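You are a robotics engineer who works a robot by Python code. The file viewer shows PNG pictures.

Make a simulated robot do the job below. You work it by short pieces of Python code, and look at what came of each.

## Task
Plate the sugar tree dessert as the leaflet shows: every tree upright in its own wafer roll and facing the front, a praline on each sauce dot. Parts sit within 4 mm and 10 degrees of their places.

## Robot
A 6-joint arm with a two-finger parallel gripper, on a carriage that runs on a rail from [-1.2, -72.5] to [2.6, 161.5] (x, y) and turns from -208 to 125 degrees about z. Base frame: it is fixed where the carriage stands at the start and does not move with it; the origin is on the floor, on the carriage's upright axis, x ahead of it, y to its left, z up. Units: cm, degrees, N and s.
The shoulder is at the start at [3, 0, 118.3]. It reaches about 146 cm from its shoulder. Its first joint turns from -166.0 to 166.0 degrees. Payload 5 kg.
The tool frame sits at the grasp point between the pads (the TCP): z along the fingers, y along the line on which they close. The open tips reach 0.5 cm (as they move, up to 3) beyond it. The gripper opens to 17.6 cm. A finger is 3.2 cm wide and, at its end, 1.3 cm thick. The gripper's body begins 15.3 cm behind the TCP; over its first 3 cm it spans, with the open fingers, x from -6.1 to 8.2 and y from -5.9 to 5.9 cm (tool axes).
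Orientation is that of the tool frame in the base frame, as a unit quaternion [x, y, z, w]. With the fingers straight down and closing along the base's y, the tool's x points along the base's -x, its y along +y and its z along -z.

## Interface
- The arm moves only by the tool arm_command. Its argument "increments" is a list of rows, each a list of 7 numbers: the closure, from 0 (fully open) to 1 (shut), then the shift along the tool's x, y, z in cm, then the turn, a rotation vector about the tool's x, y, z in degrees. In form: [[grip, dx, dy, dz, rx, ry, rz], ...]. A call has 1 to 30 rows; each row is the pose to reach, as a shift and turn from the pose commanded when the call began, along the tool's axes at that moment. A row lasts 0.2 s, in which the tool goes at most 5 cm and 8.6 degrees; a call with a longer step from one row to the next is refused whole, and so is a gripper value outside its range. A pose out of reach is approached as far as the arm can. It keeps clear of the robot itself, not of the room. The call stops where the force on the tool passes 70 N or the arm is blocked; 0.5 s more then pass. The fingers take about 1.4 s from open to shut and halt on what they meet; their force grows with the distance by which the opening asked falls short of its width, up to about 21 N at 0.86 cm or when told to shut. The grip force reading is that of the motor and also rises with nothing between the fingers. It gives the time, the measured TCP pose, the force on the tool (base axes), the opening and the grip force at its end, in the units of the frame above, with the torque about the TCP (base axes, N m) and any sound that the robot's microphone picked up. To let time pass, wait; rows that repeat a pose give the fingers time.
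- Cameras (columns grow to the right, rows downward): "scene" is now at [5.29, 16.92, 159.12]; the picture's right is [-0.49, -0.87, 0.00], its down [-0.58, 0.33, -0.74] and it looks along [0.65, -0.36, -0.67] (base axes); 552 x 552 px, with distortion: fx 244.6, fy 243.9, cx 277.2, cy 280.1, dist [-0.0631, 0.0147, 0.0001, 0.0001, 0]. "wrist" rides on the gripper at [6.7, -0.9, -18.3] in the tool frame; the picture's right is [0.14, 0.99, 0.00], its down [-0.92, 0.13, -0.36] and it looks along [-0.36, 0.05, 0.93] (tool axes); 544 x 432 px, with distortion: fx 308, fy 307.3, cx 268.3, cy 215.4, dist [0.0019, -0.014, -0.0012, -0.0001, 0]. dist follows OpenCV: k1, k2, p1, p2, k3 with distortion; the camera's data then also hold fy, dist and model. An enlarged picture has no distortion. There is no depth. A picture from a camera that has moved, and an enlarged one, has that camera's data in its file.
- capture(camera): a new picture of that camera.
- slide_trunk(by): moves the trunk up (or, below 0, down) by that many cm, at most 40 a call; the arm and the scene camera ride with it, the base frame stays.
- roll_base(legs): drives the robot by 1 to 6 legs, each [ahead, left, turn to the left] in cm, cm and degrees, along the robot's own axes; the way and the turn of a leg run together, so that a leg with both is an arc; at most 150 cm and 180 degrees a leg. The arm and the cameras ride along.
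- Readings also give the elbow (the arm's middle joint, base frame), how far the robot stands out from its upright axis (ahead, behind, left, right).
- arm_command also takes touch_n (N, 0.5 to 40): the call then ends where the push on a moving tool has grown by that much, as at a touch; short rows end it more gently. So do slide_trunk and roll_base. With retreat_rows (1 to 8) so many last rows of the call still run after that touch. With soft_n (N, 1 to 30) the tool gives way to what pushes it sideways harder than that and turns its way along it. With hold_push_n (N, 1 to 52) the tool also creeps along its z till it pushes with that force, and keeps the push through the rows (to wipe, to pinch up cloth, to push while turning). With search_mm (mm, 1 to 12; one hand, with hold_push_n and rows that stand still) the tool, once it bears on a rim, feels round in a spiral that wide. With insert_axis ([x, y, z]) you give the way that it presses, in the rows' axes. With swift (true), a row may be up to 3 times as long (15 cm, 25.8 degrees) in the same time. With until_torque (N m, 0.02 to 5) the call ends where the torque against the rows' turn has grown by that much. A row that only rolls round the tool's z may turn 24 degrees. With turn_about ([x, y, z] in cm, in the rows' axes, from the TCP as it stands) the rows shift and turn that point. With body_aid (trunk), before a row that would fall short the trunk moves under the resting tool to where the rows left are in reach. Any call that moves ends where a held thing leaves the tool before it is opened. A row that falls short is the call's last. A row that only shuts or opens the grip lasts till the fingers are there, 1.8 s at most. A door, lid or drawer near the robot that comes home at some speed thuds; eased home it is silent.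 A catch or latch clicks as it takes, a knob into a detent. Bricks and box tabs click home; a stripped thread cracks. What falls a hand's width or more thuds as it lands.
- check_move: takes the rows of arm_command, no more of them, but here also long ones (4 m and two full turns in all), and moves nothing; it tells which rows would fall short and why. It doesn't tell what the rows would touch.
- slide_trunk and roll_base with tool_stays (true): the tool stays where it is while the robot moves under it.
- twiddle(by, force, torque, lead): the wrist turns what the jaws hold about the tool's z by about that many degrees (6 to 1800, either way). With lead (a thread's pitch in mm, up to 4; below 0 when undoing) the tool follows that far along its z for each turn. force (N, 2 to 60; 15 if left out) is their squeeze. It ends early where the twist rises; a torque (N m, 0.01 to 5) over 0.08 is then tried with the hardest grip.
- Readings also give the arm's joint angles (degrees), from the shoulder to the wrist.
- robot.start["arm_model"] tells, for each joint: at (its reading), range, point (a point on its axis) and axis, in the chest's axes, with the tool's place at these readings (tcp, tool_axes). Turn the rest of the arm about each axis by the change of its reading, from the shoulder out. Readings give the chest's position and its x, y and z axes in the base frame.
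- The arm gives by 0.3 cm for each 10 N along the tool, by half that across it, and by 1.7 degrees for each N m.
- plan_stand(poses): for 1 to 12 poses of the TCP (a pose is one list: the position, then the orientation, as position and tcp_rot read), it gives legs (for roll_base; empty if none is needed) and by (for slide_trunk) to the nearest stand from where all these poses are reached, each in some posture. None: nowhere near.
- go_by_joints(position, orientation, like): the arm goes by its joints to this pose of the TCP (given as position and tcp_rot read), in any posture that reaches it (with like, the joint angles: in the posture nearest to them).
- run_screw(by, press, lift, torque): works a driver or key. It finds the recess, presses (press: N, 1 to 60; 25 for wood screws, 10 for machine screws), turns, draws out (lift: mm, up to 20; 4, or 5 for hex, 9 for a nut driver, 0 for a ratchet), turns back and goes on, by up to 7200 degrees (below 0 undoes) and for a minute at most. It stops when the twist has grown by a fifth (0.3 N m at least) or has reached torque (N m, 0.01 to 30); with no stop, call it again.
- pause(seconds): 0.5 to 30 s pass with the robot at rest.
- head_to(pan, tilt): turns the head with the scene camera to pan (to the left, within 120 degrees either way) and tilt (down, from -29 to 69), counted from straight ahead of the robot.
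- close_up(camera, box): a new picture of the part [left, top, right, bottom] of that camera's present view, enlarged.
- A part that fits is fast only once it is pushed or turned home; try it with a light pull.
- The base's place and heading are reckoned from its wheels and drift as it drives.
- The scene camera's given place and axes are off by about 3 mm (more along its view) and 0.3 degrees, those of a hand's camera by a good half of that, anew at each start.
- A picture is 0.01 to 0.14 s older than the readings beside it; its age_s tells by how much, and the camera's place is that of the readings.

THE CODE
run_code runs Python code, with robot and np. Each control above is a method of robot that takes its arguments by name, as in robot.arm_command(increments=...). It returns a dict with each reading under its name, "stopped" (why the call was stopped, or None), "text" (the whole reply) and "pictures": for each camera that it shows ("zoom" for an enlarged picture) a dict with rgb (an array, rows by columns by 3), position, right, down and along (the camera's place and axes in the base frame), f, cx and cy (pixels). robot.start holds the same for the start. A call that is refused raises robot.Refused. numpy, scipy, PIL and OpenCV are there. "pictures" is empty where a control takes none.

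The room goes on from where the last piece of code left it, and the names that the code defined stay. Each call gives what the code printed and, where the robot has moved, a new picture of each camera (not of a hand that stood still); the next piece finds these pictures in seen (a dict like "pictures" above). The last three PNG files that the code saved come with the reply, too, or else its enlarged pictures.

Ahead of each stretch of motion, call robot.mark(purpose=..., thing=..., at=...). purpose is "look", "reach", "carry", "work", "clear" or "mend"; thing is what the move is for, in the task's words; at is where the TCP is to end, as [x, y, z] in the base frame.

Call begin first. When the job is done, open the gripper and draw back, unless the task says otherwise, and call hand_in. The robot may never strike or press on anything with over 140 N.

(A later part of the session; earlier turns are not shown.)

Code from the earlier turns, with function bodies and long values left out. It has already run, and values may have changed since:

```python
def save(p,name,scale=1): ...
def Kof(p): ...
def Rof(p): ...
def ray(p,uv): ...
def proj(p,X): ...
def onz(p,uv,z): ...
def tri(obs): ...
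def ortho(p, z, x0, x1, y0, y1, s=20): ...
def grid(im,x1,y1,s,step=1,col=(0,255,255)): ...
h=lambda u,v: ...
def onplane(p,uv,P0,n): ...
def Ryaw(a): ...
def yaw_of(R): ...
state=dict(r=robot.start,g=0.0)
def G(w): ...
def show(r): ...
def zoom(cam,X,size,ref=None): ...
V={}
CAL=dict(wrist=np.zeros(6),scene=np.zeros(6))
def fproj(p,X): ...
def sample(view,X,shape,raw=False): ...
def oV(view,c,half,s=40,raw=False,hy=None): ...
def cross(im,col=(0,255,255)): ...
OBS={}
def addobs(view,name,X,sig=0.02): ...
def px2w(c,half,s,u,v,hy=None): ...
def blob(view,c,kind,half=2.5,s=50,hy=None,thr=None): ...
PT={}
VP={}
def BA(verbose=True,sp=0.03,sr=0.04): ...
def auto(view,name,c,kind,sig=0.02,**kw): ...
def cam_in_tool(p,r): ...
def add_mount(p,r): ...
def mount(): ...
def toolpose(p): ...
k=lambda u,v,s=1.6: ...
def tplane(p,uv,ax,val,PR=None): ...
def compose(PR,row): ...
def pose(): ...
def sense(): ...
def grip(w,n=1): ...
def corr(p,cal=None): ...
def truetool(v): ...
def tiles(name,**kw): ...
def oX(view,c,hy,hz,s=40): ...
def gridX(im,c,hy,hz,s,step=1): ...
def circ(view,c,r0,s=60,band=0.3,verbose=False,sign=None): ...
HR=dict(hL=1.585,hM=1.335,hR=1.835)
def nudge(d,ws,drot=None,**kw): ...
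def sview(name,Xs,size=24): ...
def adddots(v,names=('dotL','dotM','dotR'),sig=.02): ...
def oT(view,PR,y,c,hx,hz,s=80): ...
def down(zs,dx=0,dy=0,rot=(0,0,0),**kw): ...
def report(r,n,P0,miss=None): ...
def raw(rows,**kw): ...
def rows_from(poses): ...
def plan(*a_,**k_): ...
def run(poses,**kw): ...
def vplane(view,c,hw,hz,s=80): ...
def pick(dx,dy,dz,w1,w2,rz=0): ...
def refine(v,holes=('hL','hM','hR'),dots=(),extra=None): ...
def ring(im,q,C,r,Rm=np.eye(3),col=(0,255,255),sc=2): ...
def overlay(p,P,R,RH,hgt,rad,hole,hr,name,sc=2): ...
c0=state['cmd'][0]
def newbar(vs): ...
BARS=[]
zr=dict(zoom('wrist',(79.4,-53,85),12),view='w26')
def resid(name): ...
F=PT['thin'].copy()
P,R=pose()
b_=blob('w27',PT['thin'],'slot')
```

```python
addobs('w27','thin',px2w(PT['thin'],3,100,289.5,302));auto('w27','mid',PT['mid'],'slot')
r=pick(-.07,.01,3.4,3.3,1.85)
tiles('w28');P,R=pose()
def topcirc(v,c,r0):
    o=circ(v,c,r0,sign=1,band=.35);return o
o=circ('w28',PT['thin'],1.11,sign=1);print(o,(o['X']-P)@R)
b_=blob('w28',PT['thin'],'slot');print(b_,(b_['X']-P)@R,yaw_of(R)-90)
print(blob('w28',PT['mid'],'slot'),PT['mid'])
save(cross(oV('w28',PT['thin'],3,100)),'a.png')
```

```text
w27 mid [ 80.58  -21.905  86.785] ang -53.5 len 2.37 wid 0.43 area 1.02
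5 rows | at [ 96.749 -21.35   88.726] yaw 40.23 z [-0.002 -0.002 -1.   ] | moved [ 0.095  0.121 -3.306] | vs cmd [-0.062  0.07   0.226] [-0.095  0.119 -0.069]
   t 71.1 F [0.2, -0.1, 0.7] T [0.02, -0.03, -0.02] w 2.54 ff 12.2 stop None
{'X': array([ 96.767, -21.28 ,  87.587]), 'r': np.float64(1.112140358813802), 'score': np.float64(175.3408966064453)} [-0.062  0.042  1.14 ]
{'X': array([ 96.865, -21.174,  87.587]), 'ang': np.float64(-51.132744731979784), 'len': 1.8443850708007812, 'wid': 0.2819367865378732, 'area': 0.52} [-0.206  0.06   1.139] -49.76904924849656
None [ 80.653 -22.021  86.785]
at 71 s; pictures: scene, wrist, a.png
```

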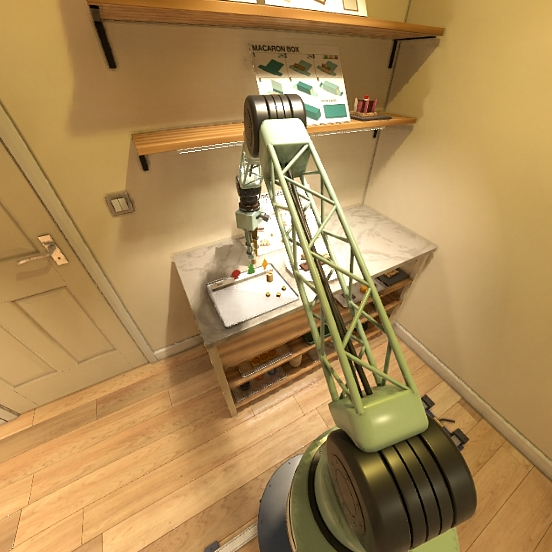

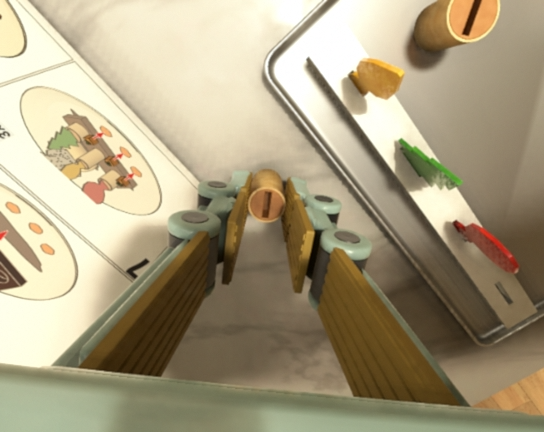

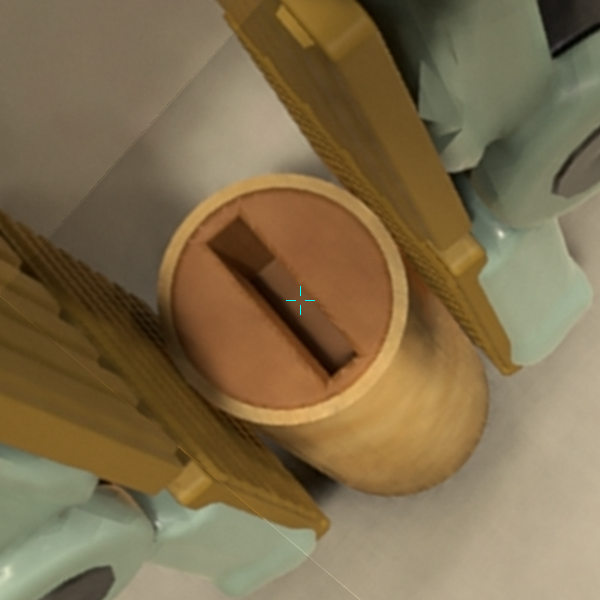

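```python
RH=np.array([-.04,.04,1.08]);Rt=Ryaw(89.8);HG=5.55
T=PT['phM']+[0,0,.7]-Rt@(RH+[0,0,HG]);print(T)
robot.mark(purpose='carry',thing='thin wafer roll',at=list(map(float,T-[0,0,1.7])))
c0=state['cmd'][0]
r=run(plan([(c0[0],c0[1],94.3),(87,-32,95.5),(79.3,-39.5,94.5),(T[0],T[1],93.5),T],Rend=Rt,rspan=(.1,.72),blend=3.5,acc=1.1))
tiles('w29');sview('s29',[(79.4,-48,86),(75,-47.6,83)],18)
refine('w29',('hL',),('dotL','dotM','dotR'));refine('s29',('hL',),('dotL','dotM','dotR'))
auto('w29','sF',PT['sF'],'slot')
BA(False,sp=0.06,sr=0.06);P,R=truetool('w29');print(P,R[:,2],yaw_of(R),state['cmd'][0]);print('hole in tool',(PT['phM']-P)@R)
o=circ('w29',P+R@RH,1.11,sign=1);print(o,(o['X']-P)@R)
zr=dict(zoom('wrist',(79.4,-47.7,86),11),view='w29');overlay(zr,P,R,RH,HG,1.255,PT['phM'],HR['hM'],'b.png')
zs=dict(zoom('scene',(79.4,-47.7,87),10),view='s29');overlay(zs,P,R,RH,HG,1.255,PT['phM'],HR['hM'],'c.png')
```

```text
[ 79.506 -47.696  91.824]
14 rows | at [ 79.45  -47.826  91.77 ] yaw 89.54 z [-0.001  0.002 -1.   ] | moved [-17.299 -26.476   3.044] | vs cmd [-0.056 -0.13  -0.054] [ 0.099  0.073 -0.255]
   t 74.3 F [0.6, -0.1, -0.4] T [-0.03, -0.02, -0.01] w 2.54 ff 12.0 stop None
skip w29 dotL None
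skip w29 dotM 5.118399999999999
w29 sF [ 79.692 -52.709  86.839] ang -9.7 len 3.00 wid 0.52 area 1.57
[ 79.442 -47.932  91.89 ] [-0.001  0.002 -1.   ] 89.46119146209232 [ 79.506 -47.696  91.824]
hole in tool [-0.302 -0.063  7.415]
{'X': array([ 79.434, -47.882,  90.811]), 'r': np.float64(1.1122798065146353), 'score': np.float64(179.9180908203125)} [-0.048  0.007  1.08 ]
at 74 s; pictures: scene, wrist, b.png, c.png
```

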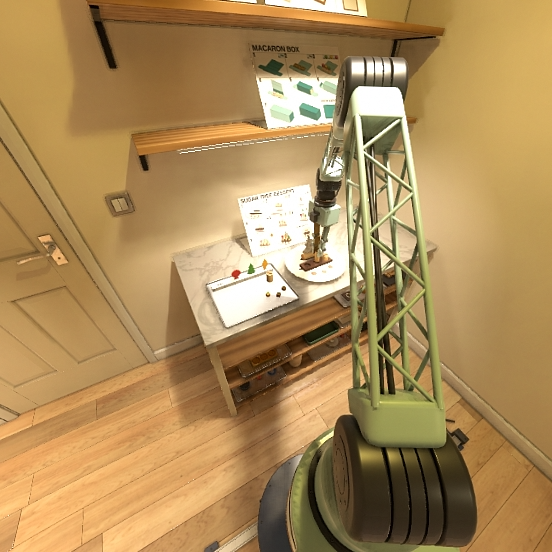

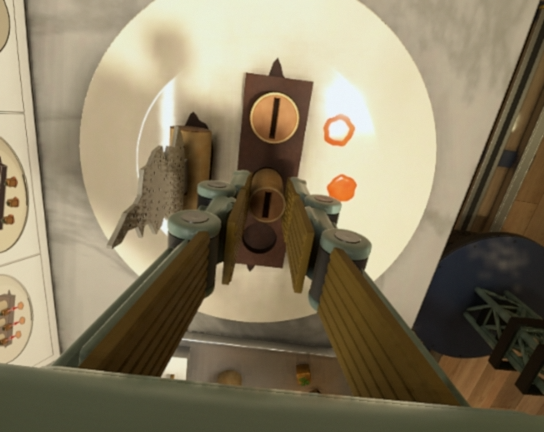

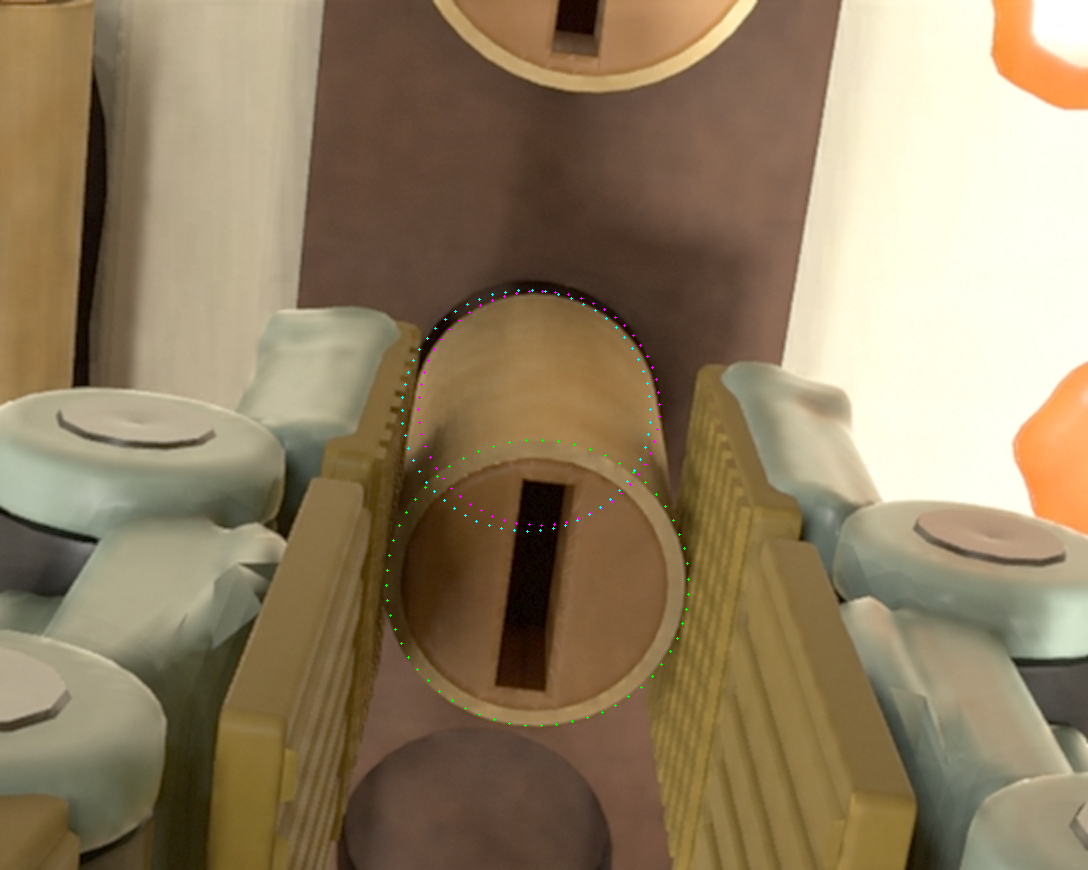

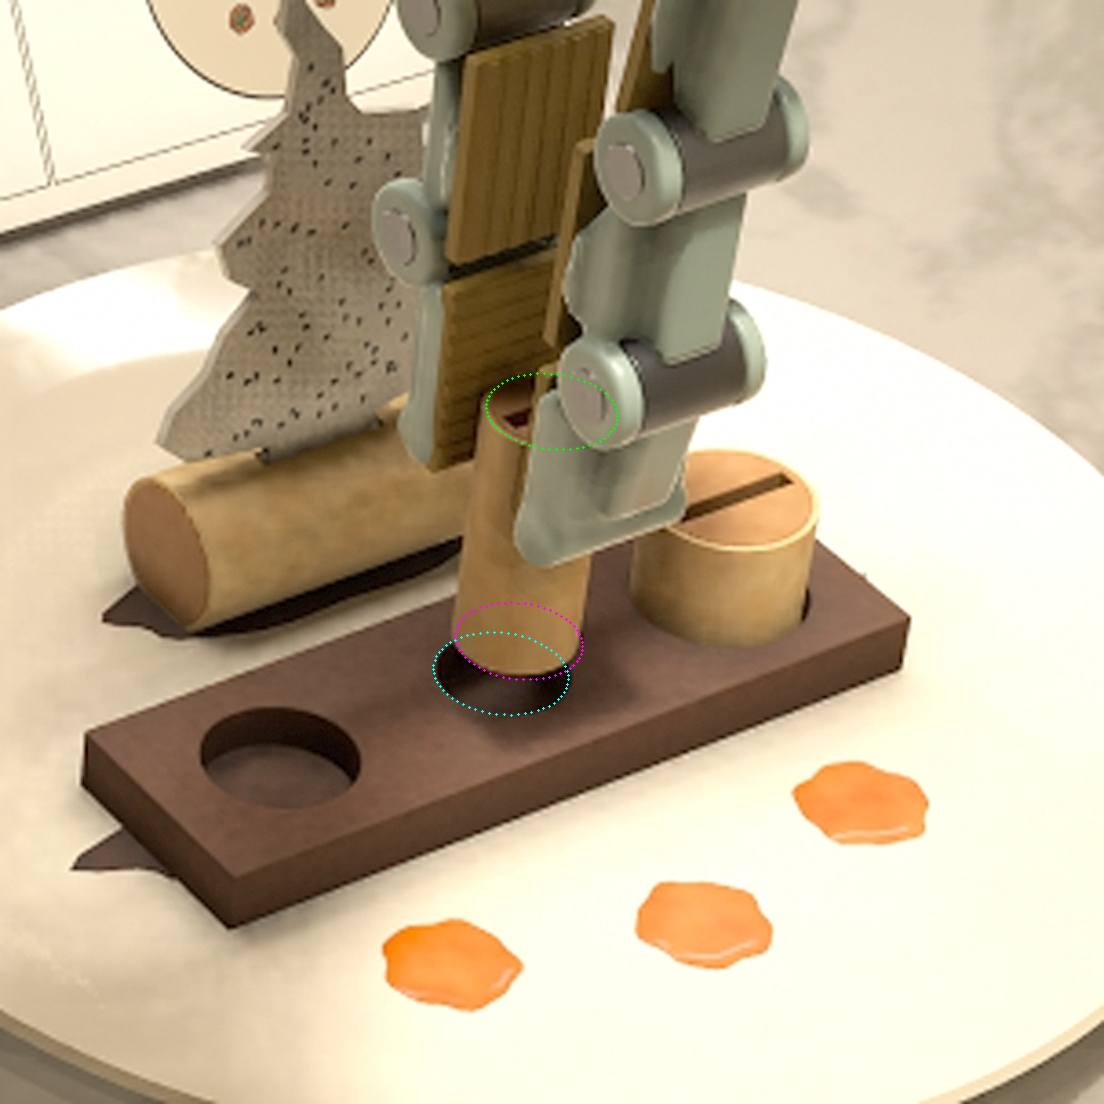

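```python
OBS.pop(('w29','sF'));BA(False,sp=0.06,sr=0.06)
for v in ('w26','w29'):
    o=circ(v,PT['sF'],1.61,sign=1);print(v,o);addobs(v,'sF',o['X'])
save(np.hstack([cross(oV('w29',PT[n],1.0,150)) for n in ('longR','shR','longL')]),'a.png');pk={n:PT[n].copy() for n in ('longR','shR','longL')};VP29=VP['w29'].copy()
BA(False,sp=0.06,sr=0.06);P,R=truetool('w29');print(P,R[:,2],yaw_of(R),state['cmd'][0]);print('hole in tool',(PT['phM']-P)@R,PT['sF'],PT['phL'],PT['phM'])
o=circ('w29',P+R@RH,1.11,sign=1);print(o,(o['X']-P)@R);RH=(o['X']-P)@R
overlay(zr,P,R,RH,HG,1.255,PT['phM'],HR['hM'],'b.png');overlay(zs,P,R,RH,HG,1.255,PT['phM'],HR['hM'],'c.png')
```

```text
w26 {'X': array([ 79.588, -53.049,  86.844]), 'r': np.float64(1.6061468875238676), 'score': np.float64(179.9969940185547)}
w29 {'X': array([ 79.591, -53.036,  86.844]), 'r': np.float64(1.6037019804413002), 'score': np.float64(179.99530029296875)}
[ 79.465 -47.828  91.824] [-0.001  0.002 -1.   ] 89.5433859549426 [ 79.506 -47.696  91.824]
hole in tool [-0.165 -0.035  7.319] [ 79.59  -53.042  86.839] [ 79.464 -42.249  84.494] [ 79.493 -47.649  84.505]
{'X': array([ 79.461, -47.768,  90.744]), 'r': np.float64(1.1134337070226512), 'score': np.float64(179.9191436767578)} [-0.058  0.003  1.08 ]
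at 74 s; pictures: a.png, b.png, c.png
```

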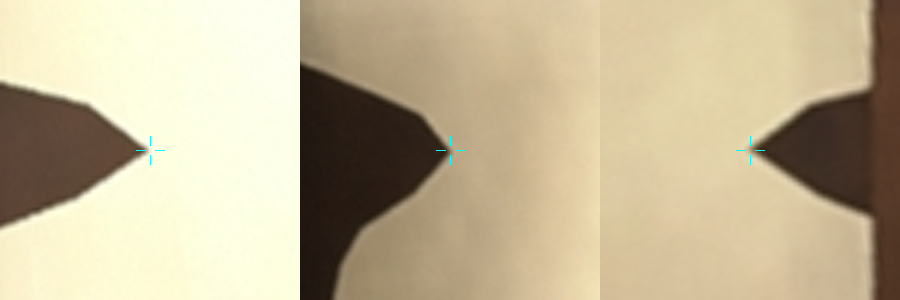

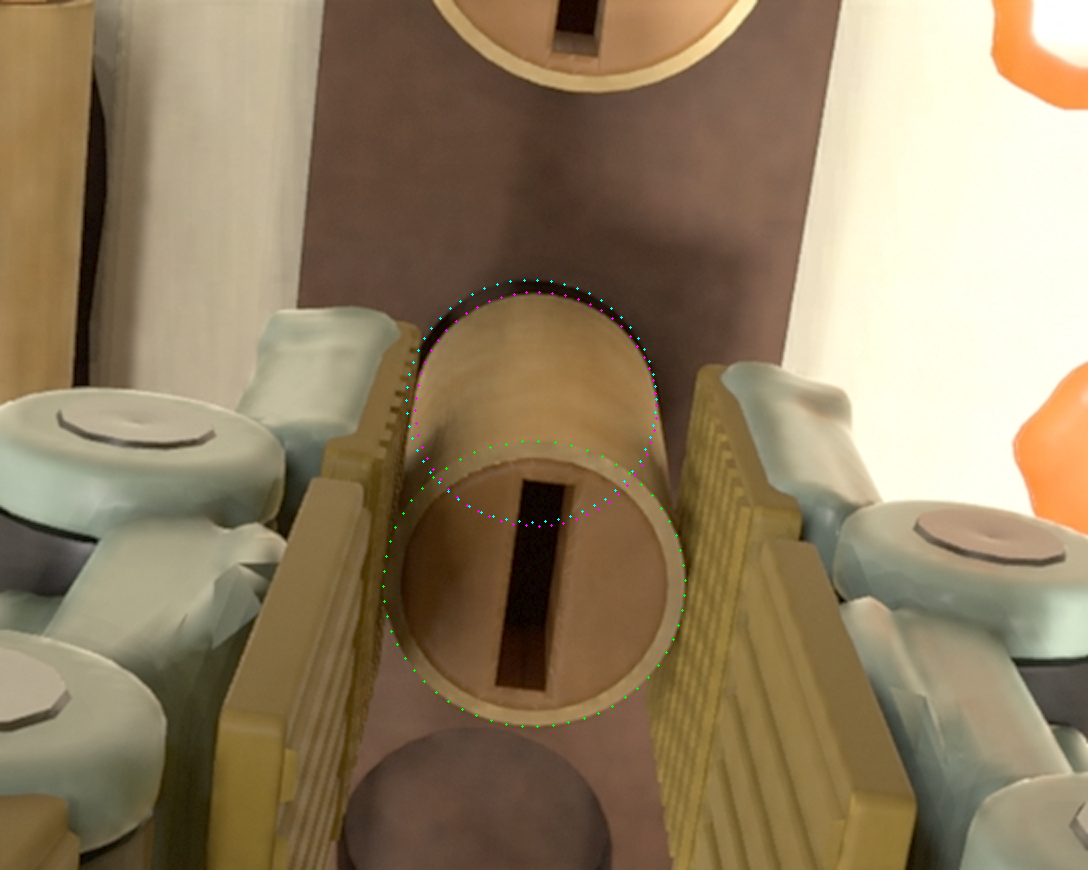

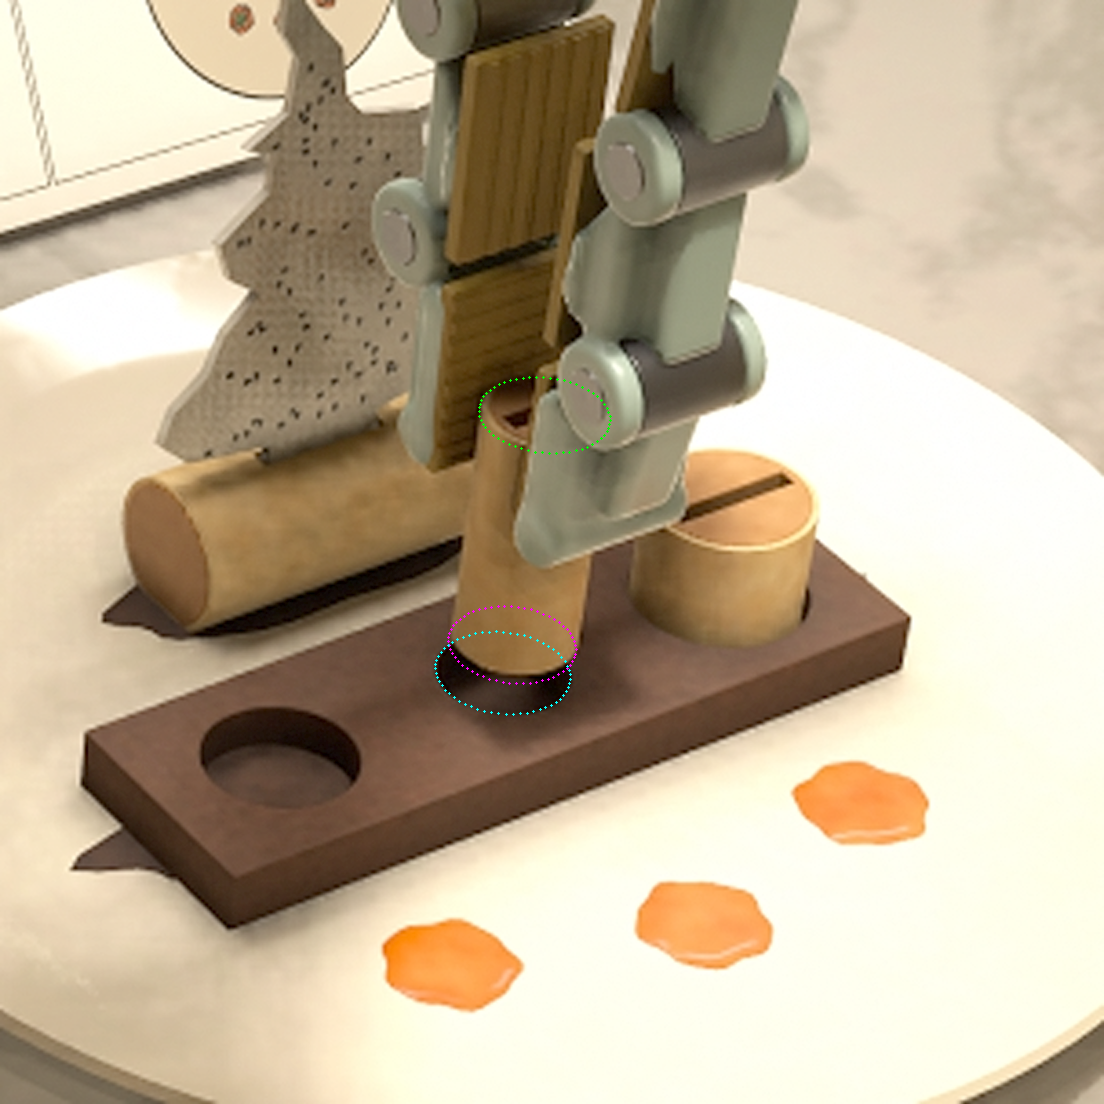

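```python
r=down([.15,.35,.55,.72,.9,1.15,1.45,1.65,1.78,1.88],dx=-.02,dy=-.01,touch_n=3)
tiles('w30');sview('s30',[(79.4,-48,86),(75,-47.6,83)],18)
refine('w30',('hL',),('dotM','dotR'));o=circ('w30',PT['sF'],1.605,sign=1);addobs('w30','sF',o['X'])
BA(False,sp=0.06,sr=0.06);P,R=truetool('w30');print(P,'hole in tool',(PT['phM']-P)@R)
o=circ('w30',P+R@RH,1.11,sign=1);print(o,(o['X']-P)@R)
save(V['s30']['tiles'][0],'c.png',1.5)
```

```text
10 rows | at [ 79.624 -47.599  90.12 ] yaw 89.81 z [ 0.001  0.002 -1.   ] | moved [ 0.174  0.227 -1.65 ] | vs cmd [0.108 0.078 0.176] [ 0.102 -0.038  0.012]
   t 76.6 F [-0.3, 0.7, 2.6] T [-0.02, 0.03, -0.03] w 2.54 ff 11.9 stop None
skip w30 dotM 5.1415999999999995
[ 79.554 -47.642  90.117] hole in tool [0.015 0.055 5.614]
{'X': array([ 79.552, -47.579,  89.037]), 'r': np.float64(1.1125710272743945), 'score': np.float64(179.9045867919922)} [-0.061  0.002  1.08 ]
at 77 s; pictures: scene, wrist, c.png
```

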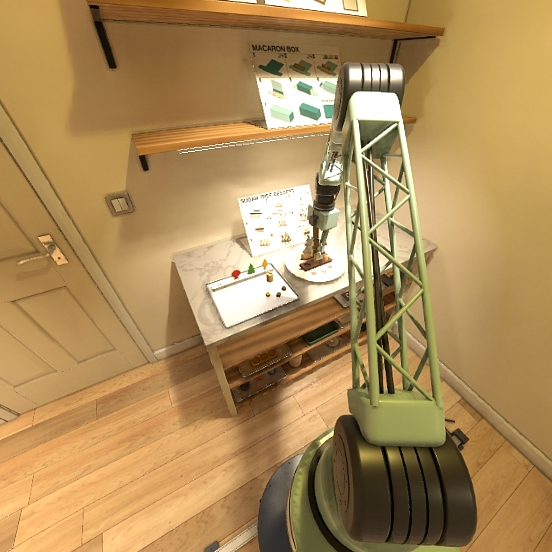

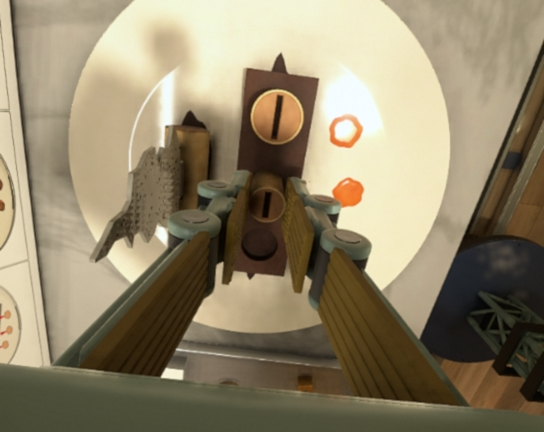

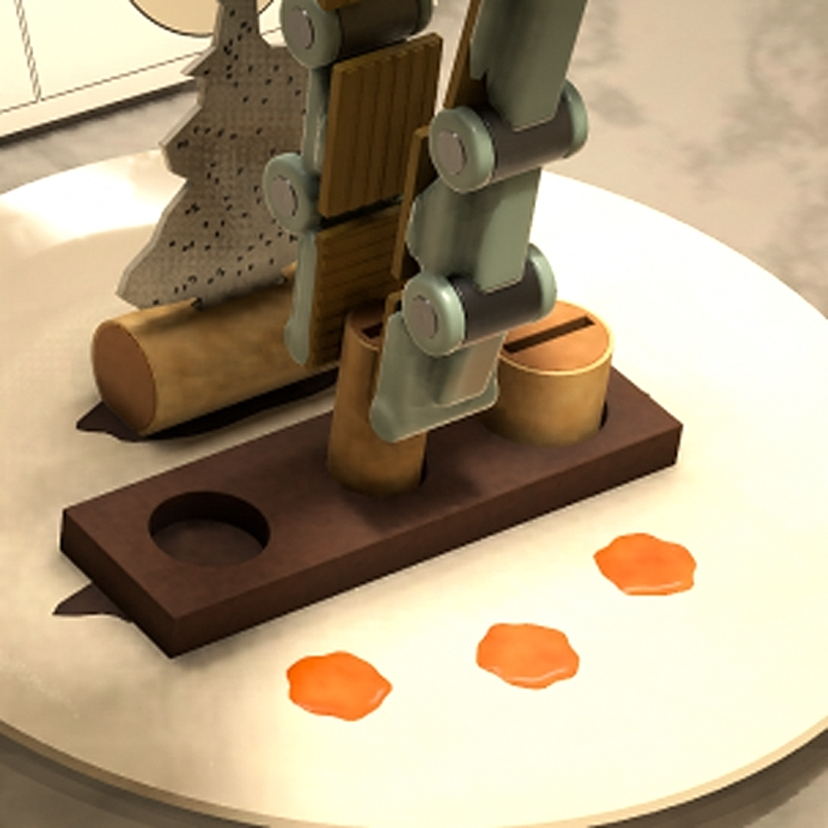

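```python
robot.mark(purpose='clear',thing='thin wafer roll',at=[79.4,-47.7,93.6])
grip(3.3);c0=state['cmd'][0]
r=run(plan([(c0[0]-.05,c0[1],93.6)],v=2.2,acc=.9))
tiles('w31');sview('s31',[(79.4,-48,86),(75,-47.6,83)],18)
refine('w31',('hL',),('dotM','dotR'));refine('s31',('hL',),('dotL','dotM','dotR'))
addobs('w31','sF',circ('w31',PT['sF'],1.605,sign=1)['X'])
o=circ('w31',(79.55,-47.58,89.04),1.11,sign=1);print(o);addobs('w31','sT',o['X']);print(blob('w31',o['X'],'slot'))
addobs('w30','sT',circ('w30',(79.55,-47.58,89.04),1.11,sign=1)['X'])
auto('s31','sF',PT['sF'],'slot')
BA(False,sp=0.06,sr=0.06);print(PT['sF'],PT['sT'])
save(V['s31']['tiles'][0],'c.png',1.5)
F=PT['mid'].copy()
robot.mark(purpose='reach',thing='medium wafer roll',at=[float(F[0]),float(F[1]),87.8])
r=run(plan([(79.4,-37,94),(F[0],F[1],93),(F[0],F[1],91.1)],yaw=36.6,w=4.3,rspan=(.3,.92),blend=3,acc=1.1))
tiles('w32');P,R=pose()
o=circ('w32',PT['mid'],1.355,sign=1);print(o,(o['X']-P)@R);print(blob('w32',PT['mid'],'slot'))
save(V['w32']['full'],'b.png',2);save(cross(oV('w32',PT['mid'],3,100)),'a.png')
```

```text
grip | at [ 79.582 -47.691  90.005] yaw 89.93 | vs cmd [ 0.066 -0.015  0.06 ] t 77.4 F [0.6, 0.2, 0.0] w 3.32 ff 0.0 stop None
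4 rows | at [ 79.494 -47.85   93.589] yaw 89.83 z [ 0.001 -0.    -1.   ] | moved [-0.089 -0.159  3.584] | vs cmd [ 0.027 -0.174 -0.011] [-0.006 -0.074  0.03 ]
   t 78.7 F [0.5, 0.1, 0.7] T [-0.02, 0.01, 0.0] w 3.32 ff 0.1 stop None
skip w31 dotR 5.0548
skip s31 hL {'X': array([ 79.56 , -42.283,  84.487]), 'r': np.float64(1.61672219715051), 'score': np.float64(163.7872314453125)}
{'X': array([ 79.558, -47.637,  89.04 ]), 'r': np.float64(1.1108305311702644), 'score': np.float64(179.99630737304688)}
{'X': array([ 79.564, -47.645,  89.04 ]), 'ang': np.float64(0.32170027899073583), 'len': 1.84, 'wid': 0.4282608695652174, 'area': 0.7879999999999999}
s31 sF [ 79.753 -52.625  86.838] ang -9.0 len 3.07 wid 0.57 area 1.76
[ 79.665 -52.993  86.79 ] [ 79.585 -47.44   88.734]
15 rows | at [ 80.615 -22.014  91.092] yaw 36.51 z [ 0.004  0.003 -1.   ] | moved [ 1.121 25.836 -2.496] | vs cmd [-0.057  0.002 -0.008] [ 0.171 -0.207 -0.088]
   t 82.2 F [0.2, -0.1, 0.8] T [0.0, 0.01, -0.01] w 4.24 ff 0.0 stop None
{'X': array([ 80.593, -21.987,  86.883]), 'r': np.float64(1.3558733302518162), 'score': np.float64(179.9960174560547)} [0.021 0.033 4.209]
{'X': array([ 80.6  , -21.989,  86.883]), 'ang': np.float64(-53.20595218453451), 'len': 2.331590423583984, 'wid': 0.4312935881998737, 'area': 1.0056}
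at 82 s; pictures: scene, wrist, c.png, b.png, a.png
```

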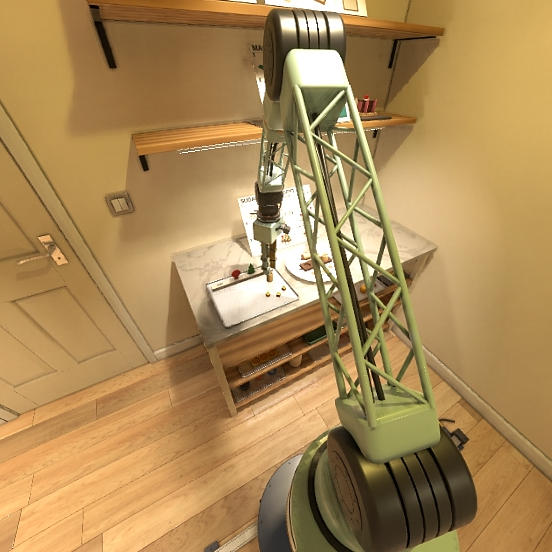

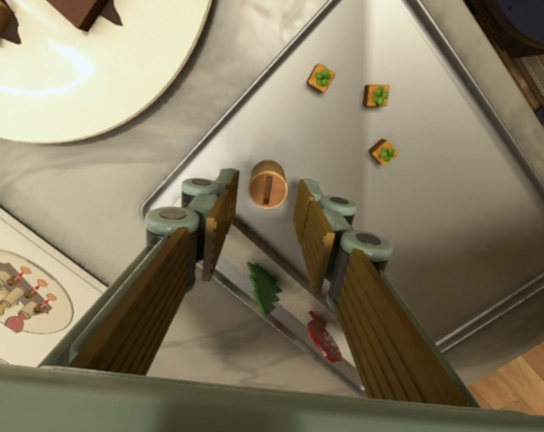

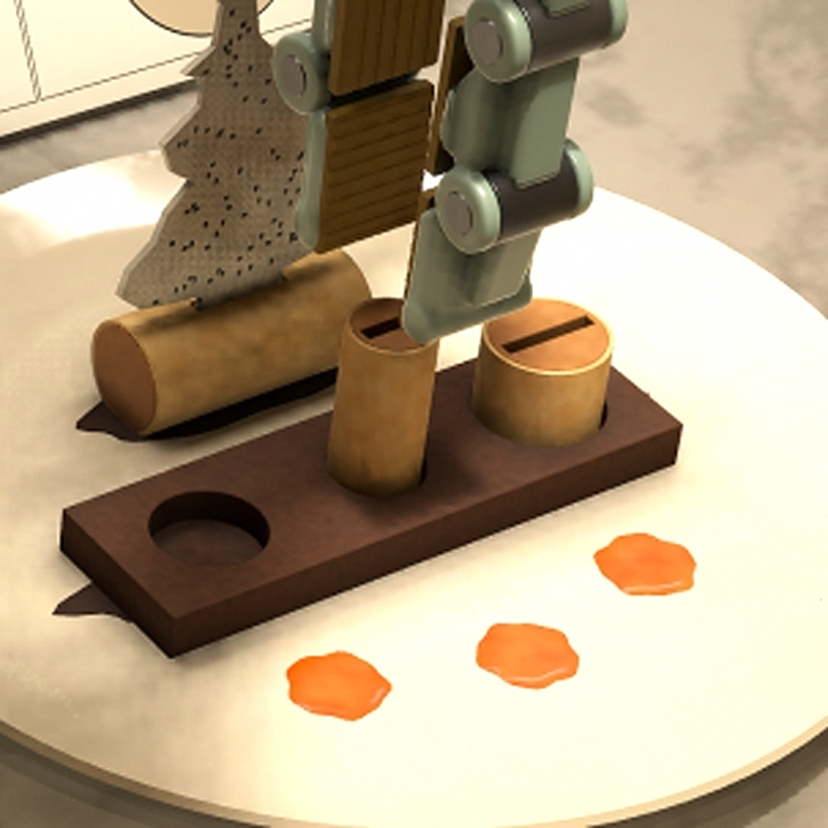

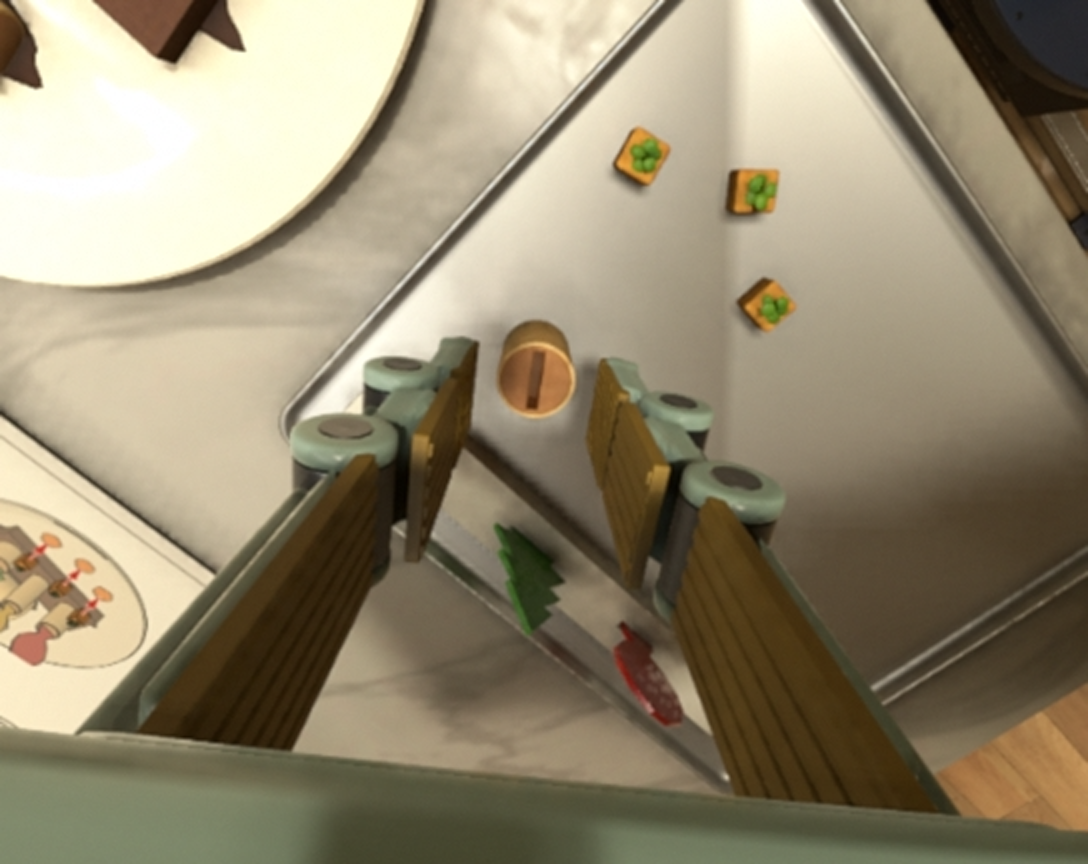

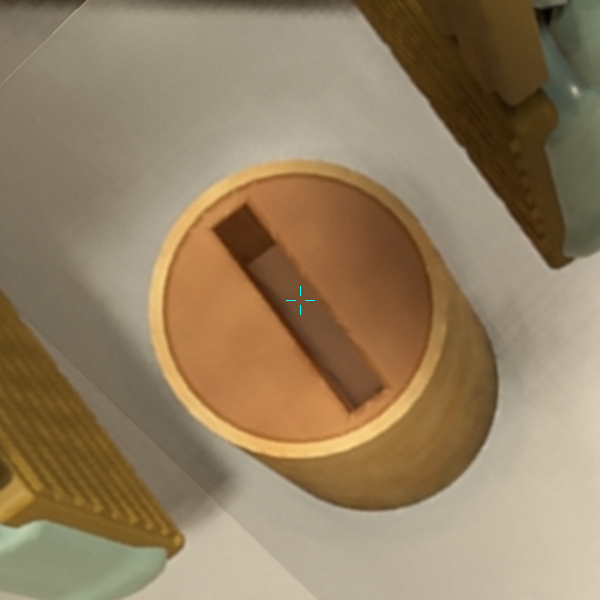

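```python
OBS.pop(('s31','sF'));BA(False,sp=0.06,sr=0.06)
o=circ('s31',PT['sF'],1.605,sign=1);print(o)
addobs('w32','mid',circ('w32',PT['mid'],1.355,sign=1)['X'])
BA(False,sp=0.06,sr=0.06);print(PT['sF'],PT['sT'],PT['mid'],truetool('w32')[0],state['cmd'][0])
r=pick(0,.01,3.25,3.8,2.35)
tiles('w33');P,R=pose()
o=circ('w33',PT['mid'],1.355,sign=1);print(o,(o['X']-P)@R);print(blob('w33',PT['mid'],'slot'),yaw_of(R)-90)
save(cross(oV('w33',PT['mid'],3,100)),'a.png')
```

```text
{'X': array([ 79.61 , -53.049,  86.836]), 'r': np.float64(1.6249120593914326), 'score': np.float64(126.1590347290039)}
[ 79.607 -53.03   86.826] [ 79.547 -47.438  88.654] [ 80.659 -21.987  86.809] [ 80.667 -22.045  91.097] [ 80.671 -22.016  91.1  ]
5 rows | at [ 80.583 -22.026  87.938] yaw 36.46 z [ 0.001  0.005 -1.   ] | moved [-0.031 -0.012 -3.154] | vs cmd [-0.082 -0.018  0.088] [ 0.268 -0.062 -0.136]
   t 83.8 F [-0.8, -0.3, 0.0] T [-0.01, 0.05, 0.02] w 3.0 ff 11.9 stop None
{'X': array([ 80.667, -21.972,  86.809]), 'r': np.float64(1.3625107747212613), 'score': np.float64(179.992919921875)} [-0.095 -0.01   1.129]
None -53.535971703965025
at 84 s; pictures: scene, wrist, a.png
```

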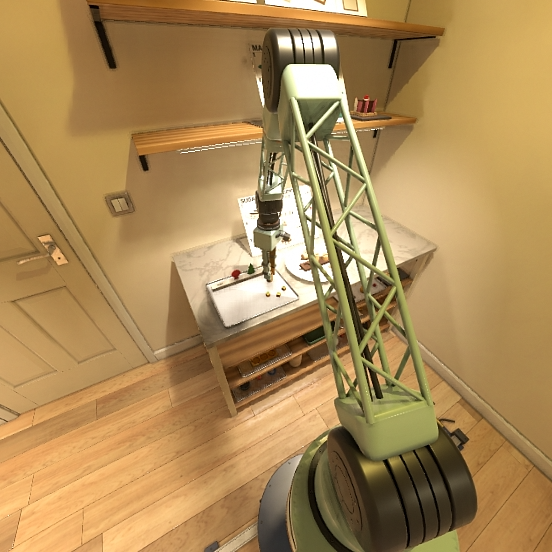

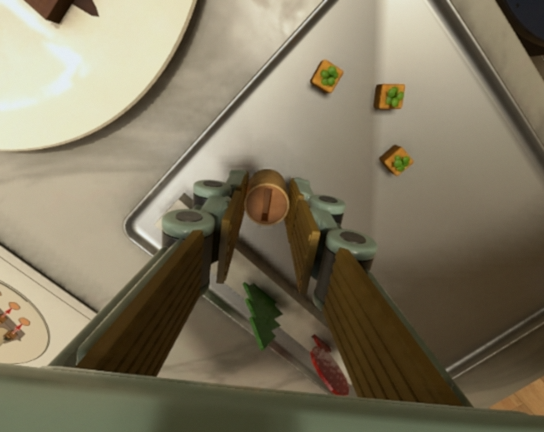

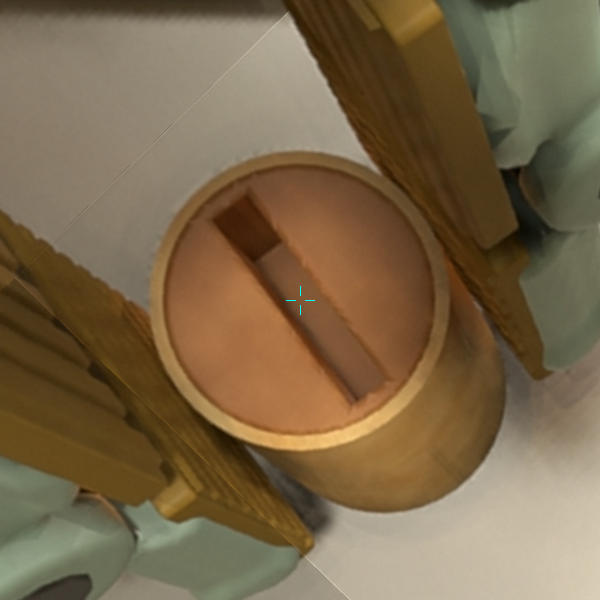

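```python
OBS.pop(('w30','sT'));PT['sT']=np.array([79.55,-47.62,89.03])
RH=np.array([-.06,0,1.04]);Rt=Ryaw(89.8);HG=4.33
T=PT['phL']+[0,0,.7]-Rt@(RH+[0,0,HG]);print(T)
robot.mark(purpose='carry',thing='medium wafer roll',at=list(map(float,T-[0,0,1.7])))
c0=state['cmd'][0]
r=run(plan([(c0[0],c0[1],92.6),(79.4,-37,93),(T[0],T[1],92.3),T],Rend=Rt,rspan=(.12,.75),blend=3,acc=1.1))
tiles('w34');sview('s34',[(79.4,-46,86),(75,-47.6,83)],18)
refine('w34',(),('dotL','dotM','dotR'));refine('s34',(),('dotL','dotM','dotR'))
addobs('w34','sF',circ('w34',PT['sF'],1.605,sign=1)['X']);o=circ('w34',PT['sT'],1.11,sign=1);print(o);addobs('w34','sT',o['X'])
BA(False,sp=0.06,sr=0.06);P,R=truetool('w34');print(P,R[:,2],yaw_of(R),state['cmd'][0]);print('hole in tool',(PT['phL']-P)@R,PT['sT'],PT['sF'])
o=circ('w34',P+R@RH,1.355,sign=1);print(o,(o['X']-P)@R);RH=(o['X']-P)@R
zr=dict(zoom('wrist',(79.4,-42.3,86),11),view='w34');overlay(zr,P,R,RH,HG,1.495,PT['phL'],HR['hL'],'b.png')
zs=dict(zoom('scene',(79.4,-44.3,87),10),view='s34');overlay(zs,P,R,RH,HG,1.495,PT['phL'],HR['hL'],'c.png')
```

```text
[ 79.493 -42.303  90.541]
15 rows | at [ 79.498 -42.319  90.478] yaw 89.55 z [-0.001 -0.001 -1.   ] | moved [ -1.085 -20.293   2.54 ] | vs cmd [ 0.005 -0.016 -0.063] [-0.035  0.044 -0.249]
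   t 87.2 F [0.4, 0.1, -1.1] T [0.0, 0.02, 0.02] w 3.0 ff 12.0 stop None
skip w34 dotL 4.904
skip w34 dotM 5.098
{'X': array([ 79.634, -47.568,  89.03 ]), 'r': np.float64(1.1113169693725748), 'score': np.float64(179.99676513671875)}
[ 79.442 -42.315  90.48 ] [-0.001 -0.001 -1.   ] 89.55477073685273 [ 79.493 -42.303  90.541]
hole in tool [-0.078 -0.061  6.01 ] [ 79.572 -47.565  89.082] [ 79.61 -53.03  86.83]
{'X': array([ 79.443, -42.251,  89.44 ]), 'r': np.float64(1.357653315570972), 'score': np.float64(178.76473999023438)} [-0.065 -0.002  1.04 ]
at 87 s; pictures: scene, wrist, b.png, c.png
```

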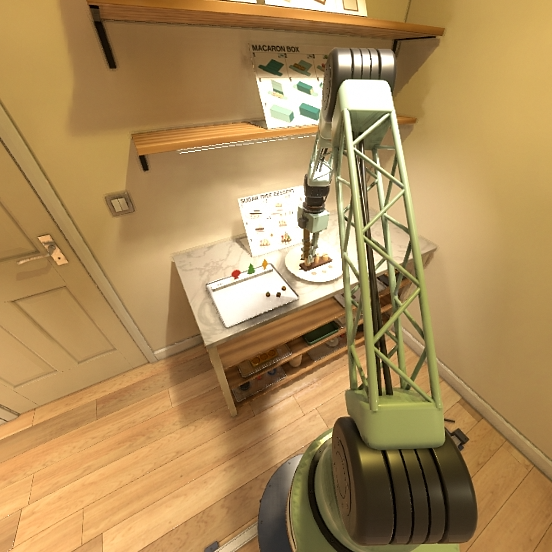

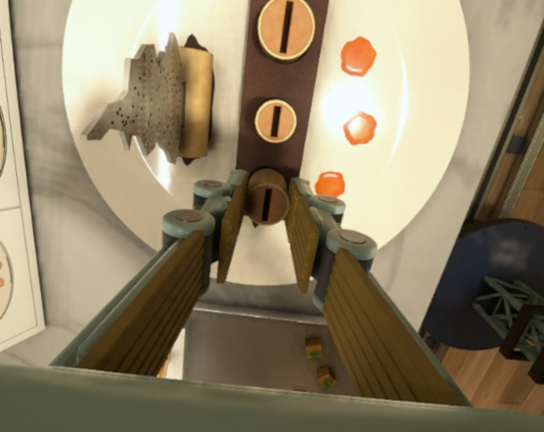

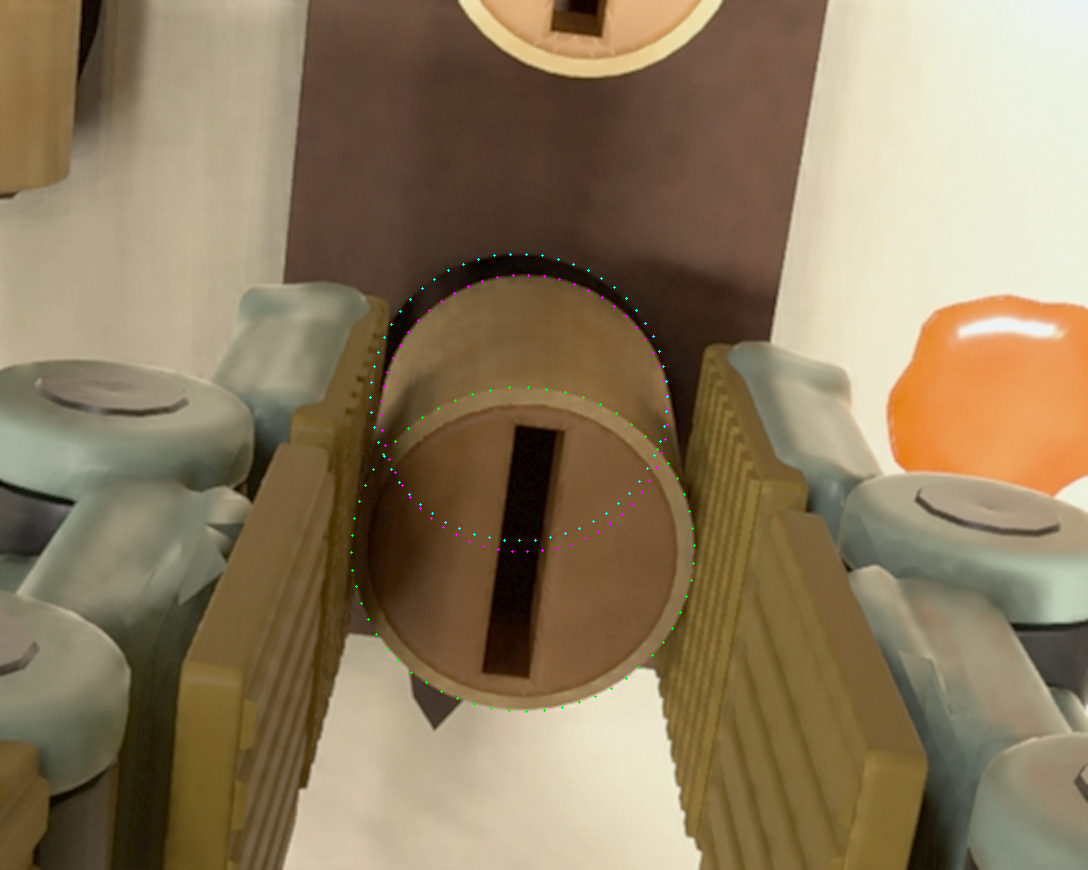

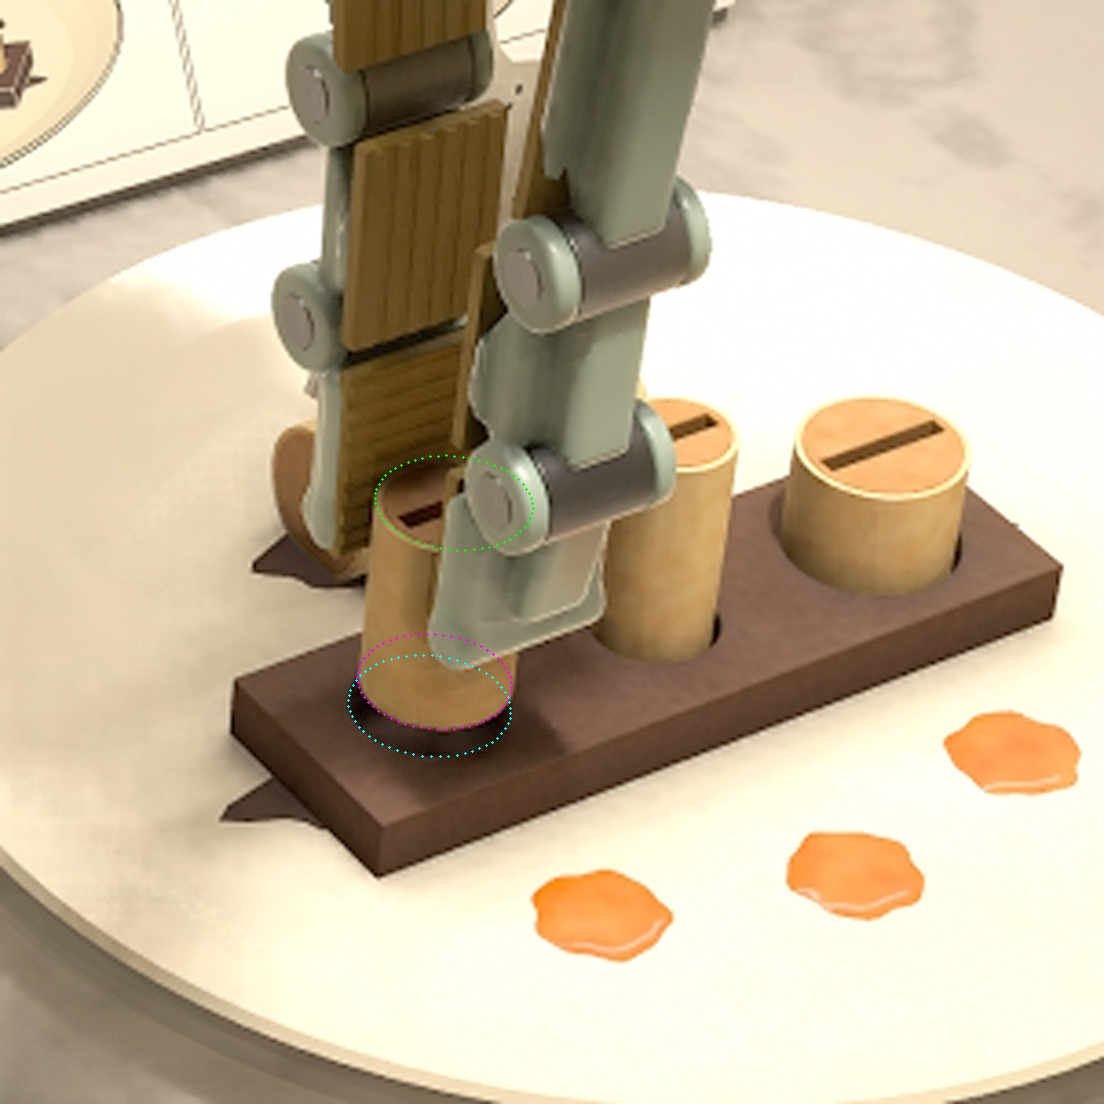

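```python
r=down([.15,.35,.55,.72,.9,1.15,1.42,1.6,1.72,1.82],dx=0.01,dy=0,touch_n=3)
tiles('w35');sview('s35',[(79.4,-46,86),(75,-47.6,83)],18)
refine('w35',(),('dotL','dotM','dotR'));addobs('w35','sF',circ('w35',PT['sF'],1.605,sign=1)['X']);addobs('w35','sT',circ('w35',PT['sT'],1.11,sign=1)['X'])
BA(False,sp=0.06,sr=0.06);P,R=truetool('w35');print(P,'hole in tool',(PT['phL']-P)@R)
o=circ('w35',P+R@RH,1.355,sign=1);print(o,(o['X']-P)@R)
save(V['s35']['tiles'][0],'c.png',1.5)
```

```text
10 rows | at [ 79.469 -42.401  89.889] yaw 89.66 z [-0.003 -0.002 -1.   ] | moved [-0.03  -0.083 -0.588] | vs cmd [-0.025 -0.089 -0.   ] [-0.105  0.16  -0.142]
   t 88.9 F [-0.2, 0.5, 0.4] T [0.01, -0.05, -0.01] w 3.0 ff 12.2 stop stopped in row 6: the force on the tool changed by as much as was asked; the commanded pose now lies on the row's line, as far along as the tool got
skip w35 dotL 4.4712
[ 79.444 -42.382  89.859] hole in tool [-0.15  -0.07   5.379]
{'X': array([ 79.447, -42.331,  88.819]), 'r': np.float64(1.3564992141108245), 'score': np.float64(178.24520874023438)} [-0.053 -0.006  1.04 ]
at 89 s; pictures: scene, wrist, c.png
```

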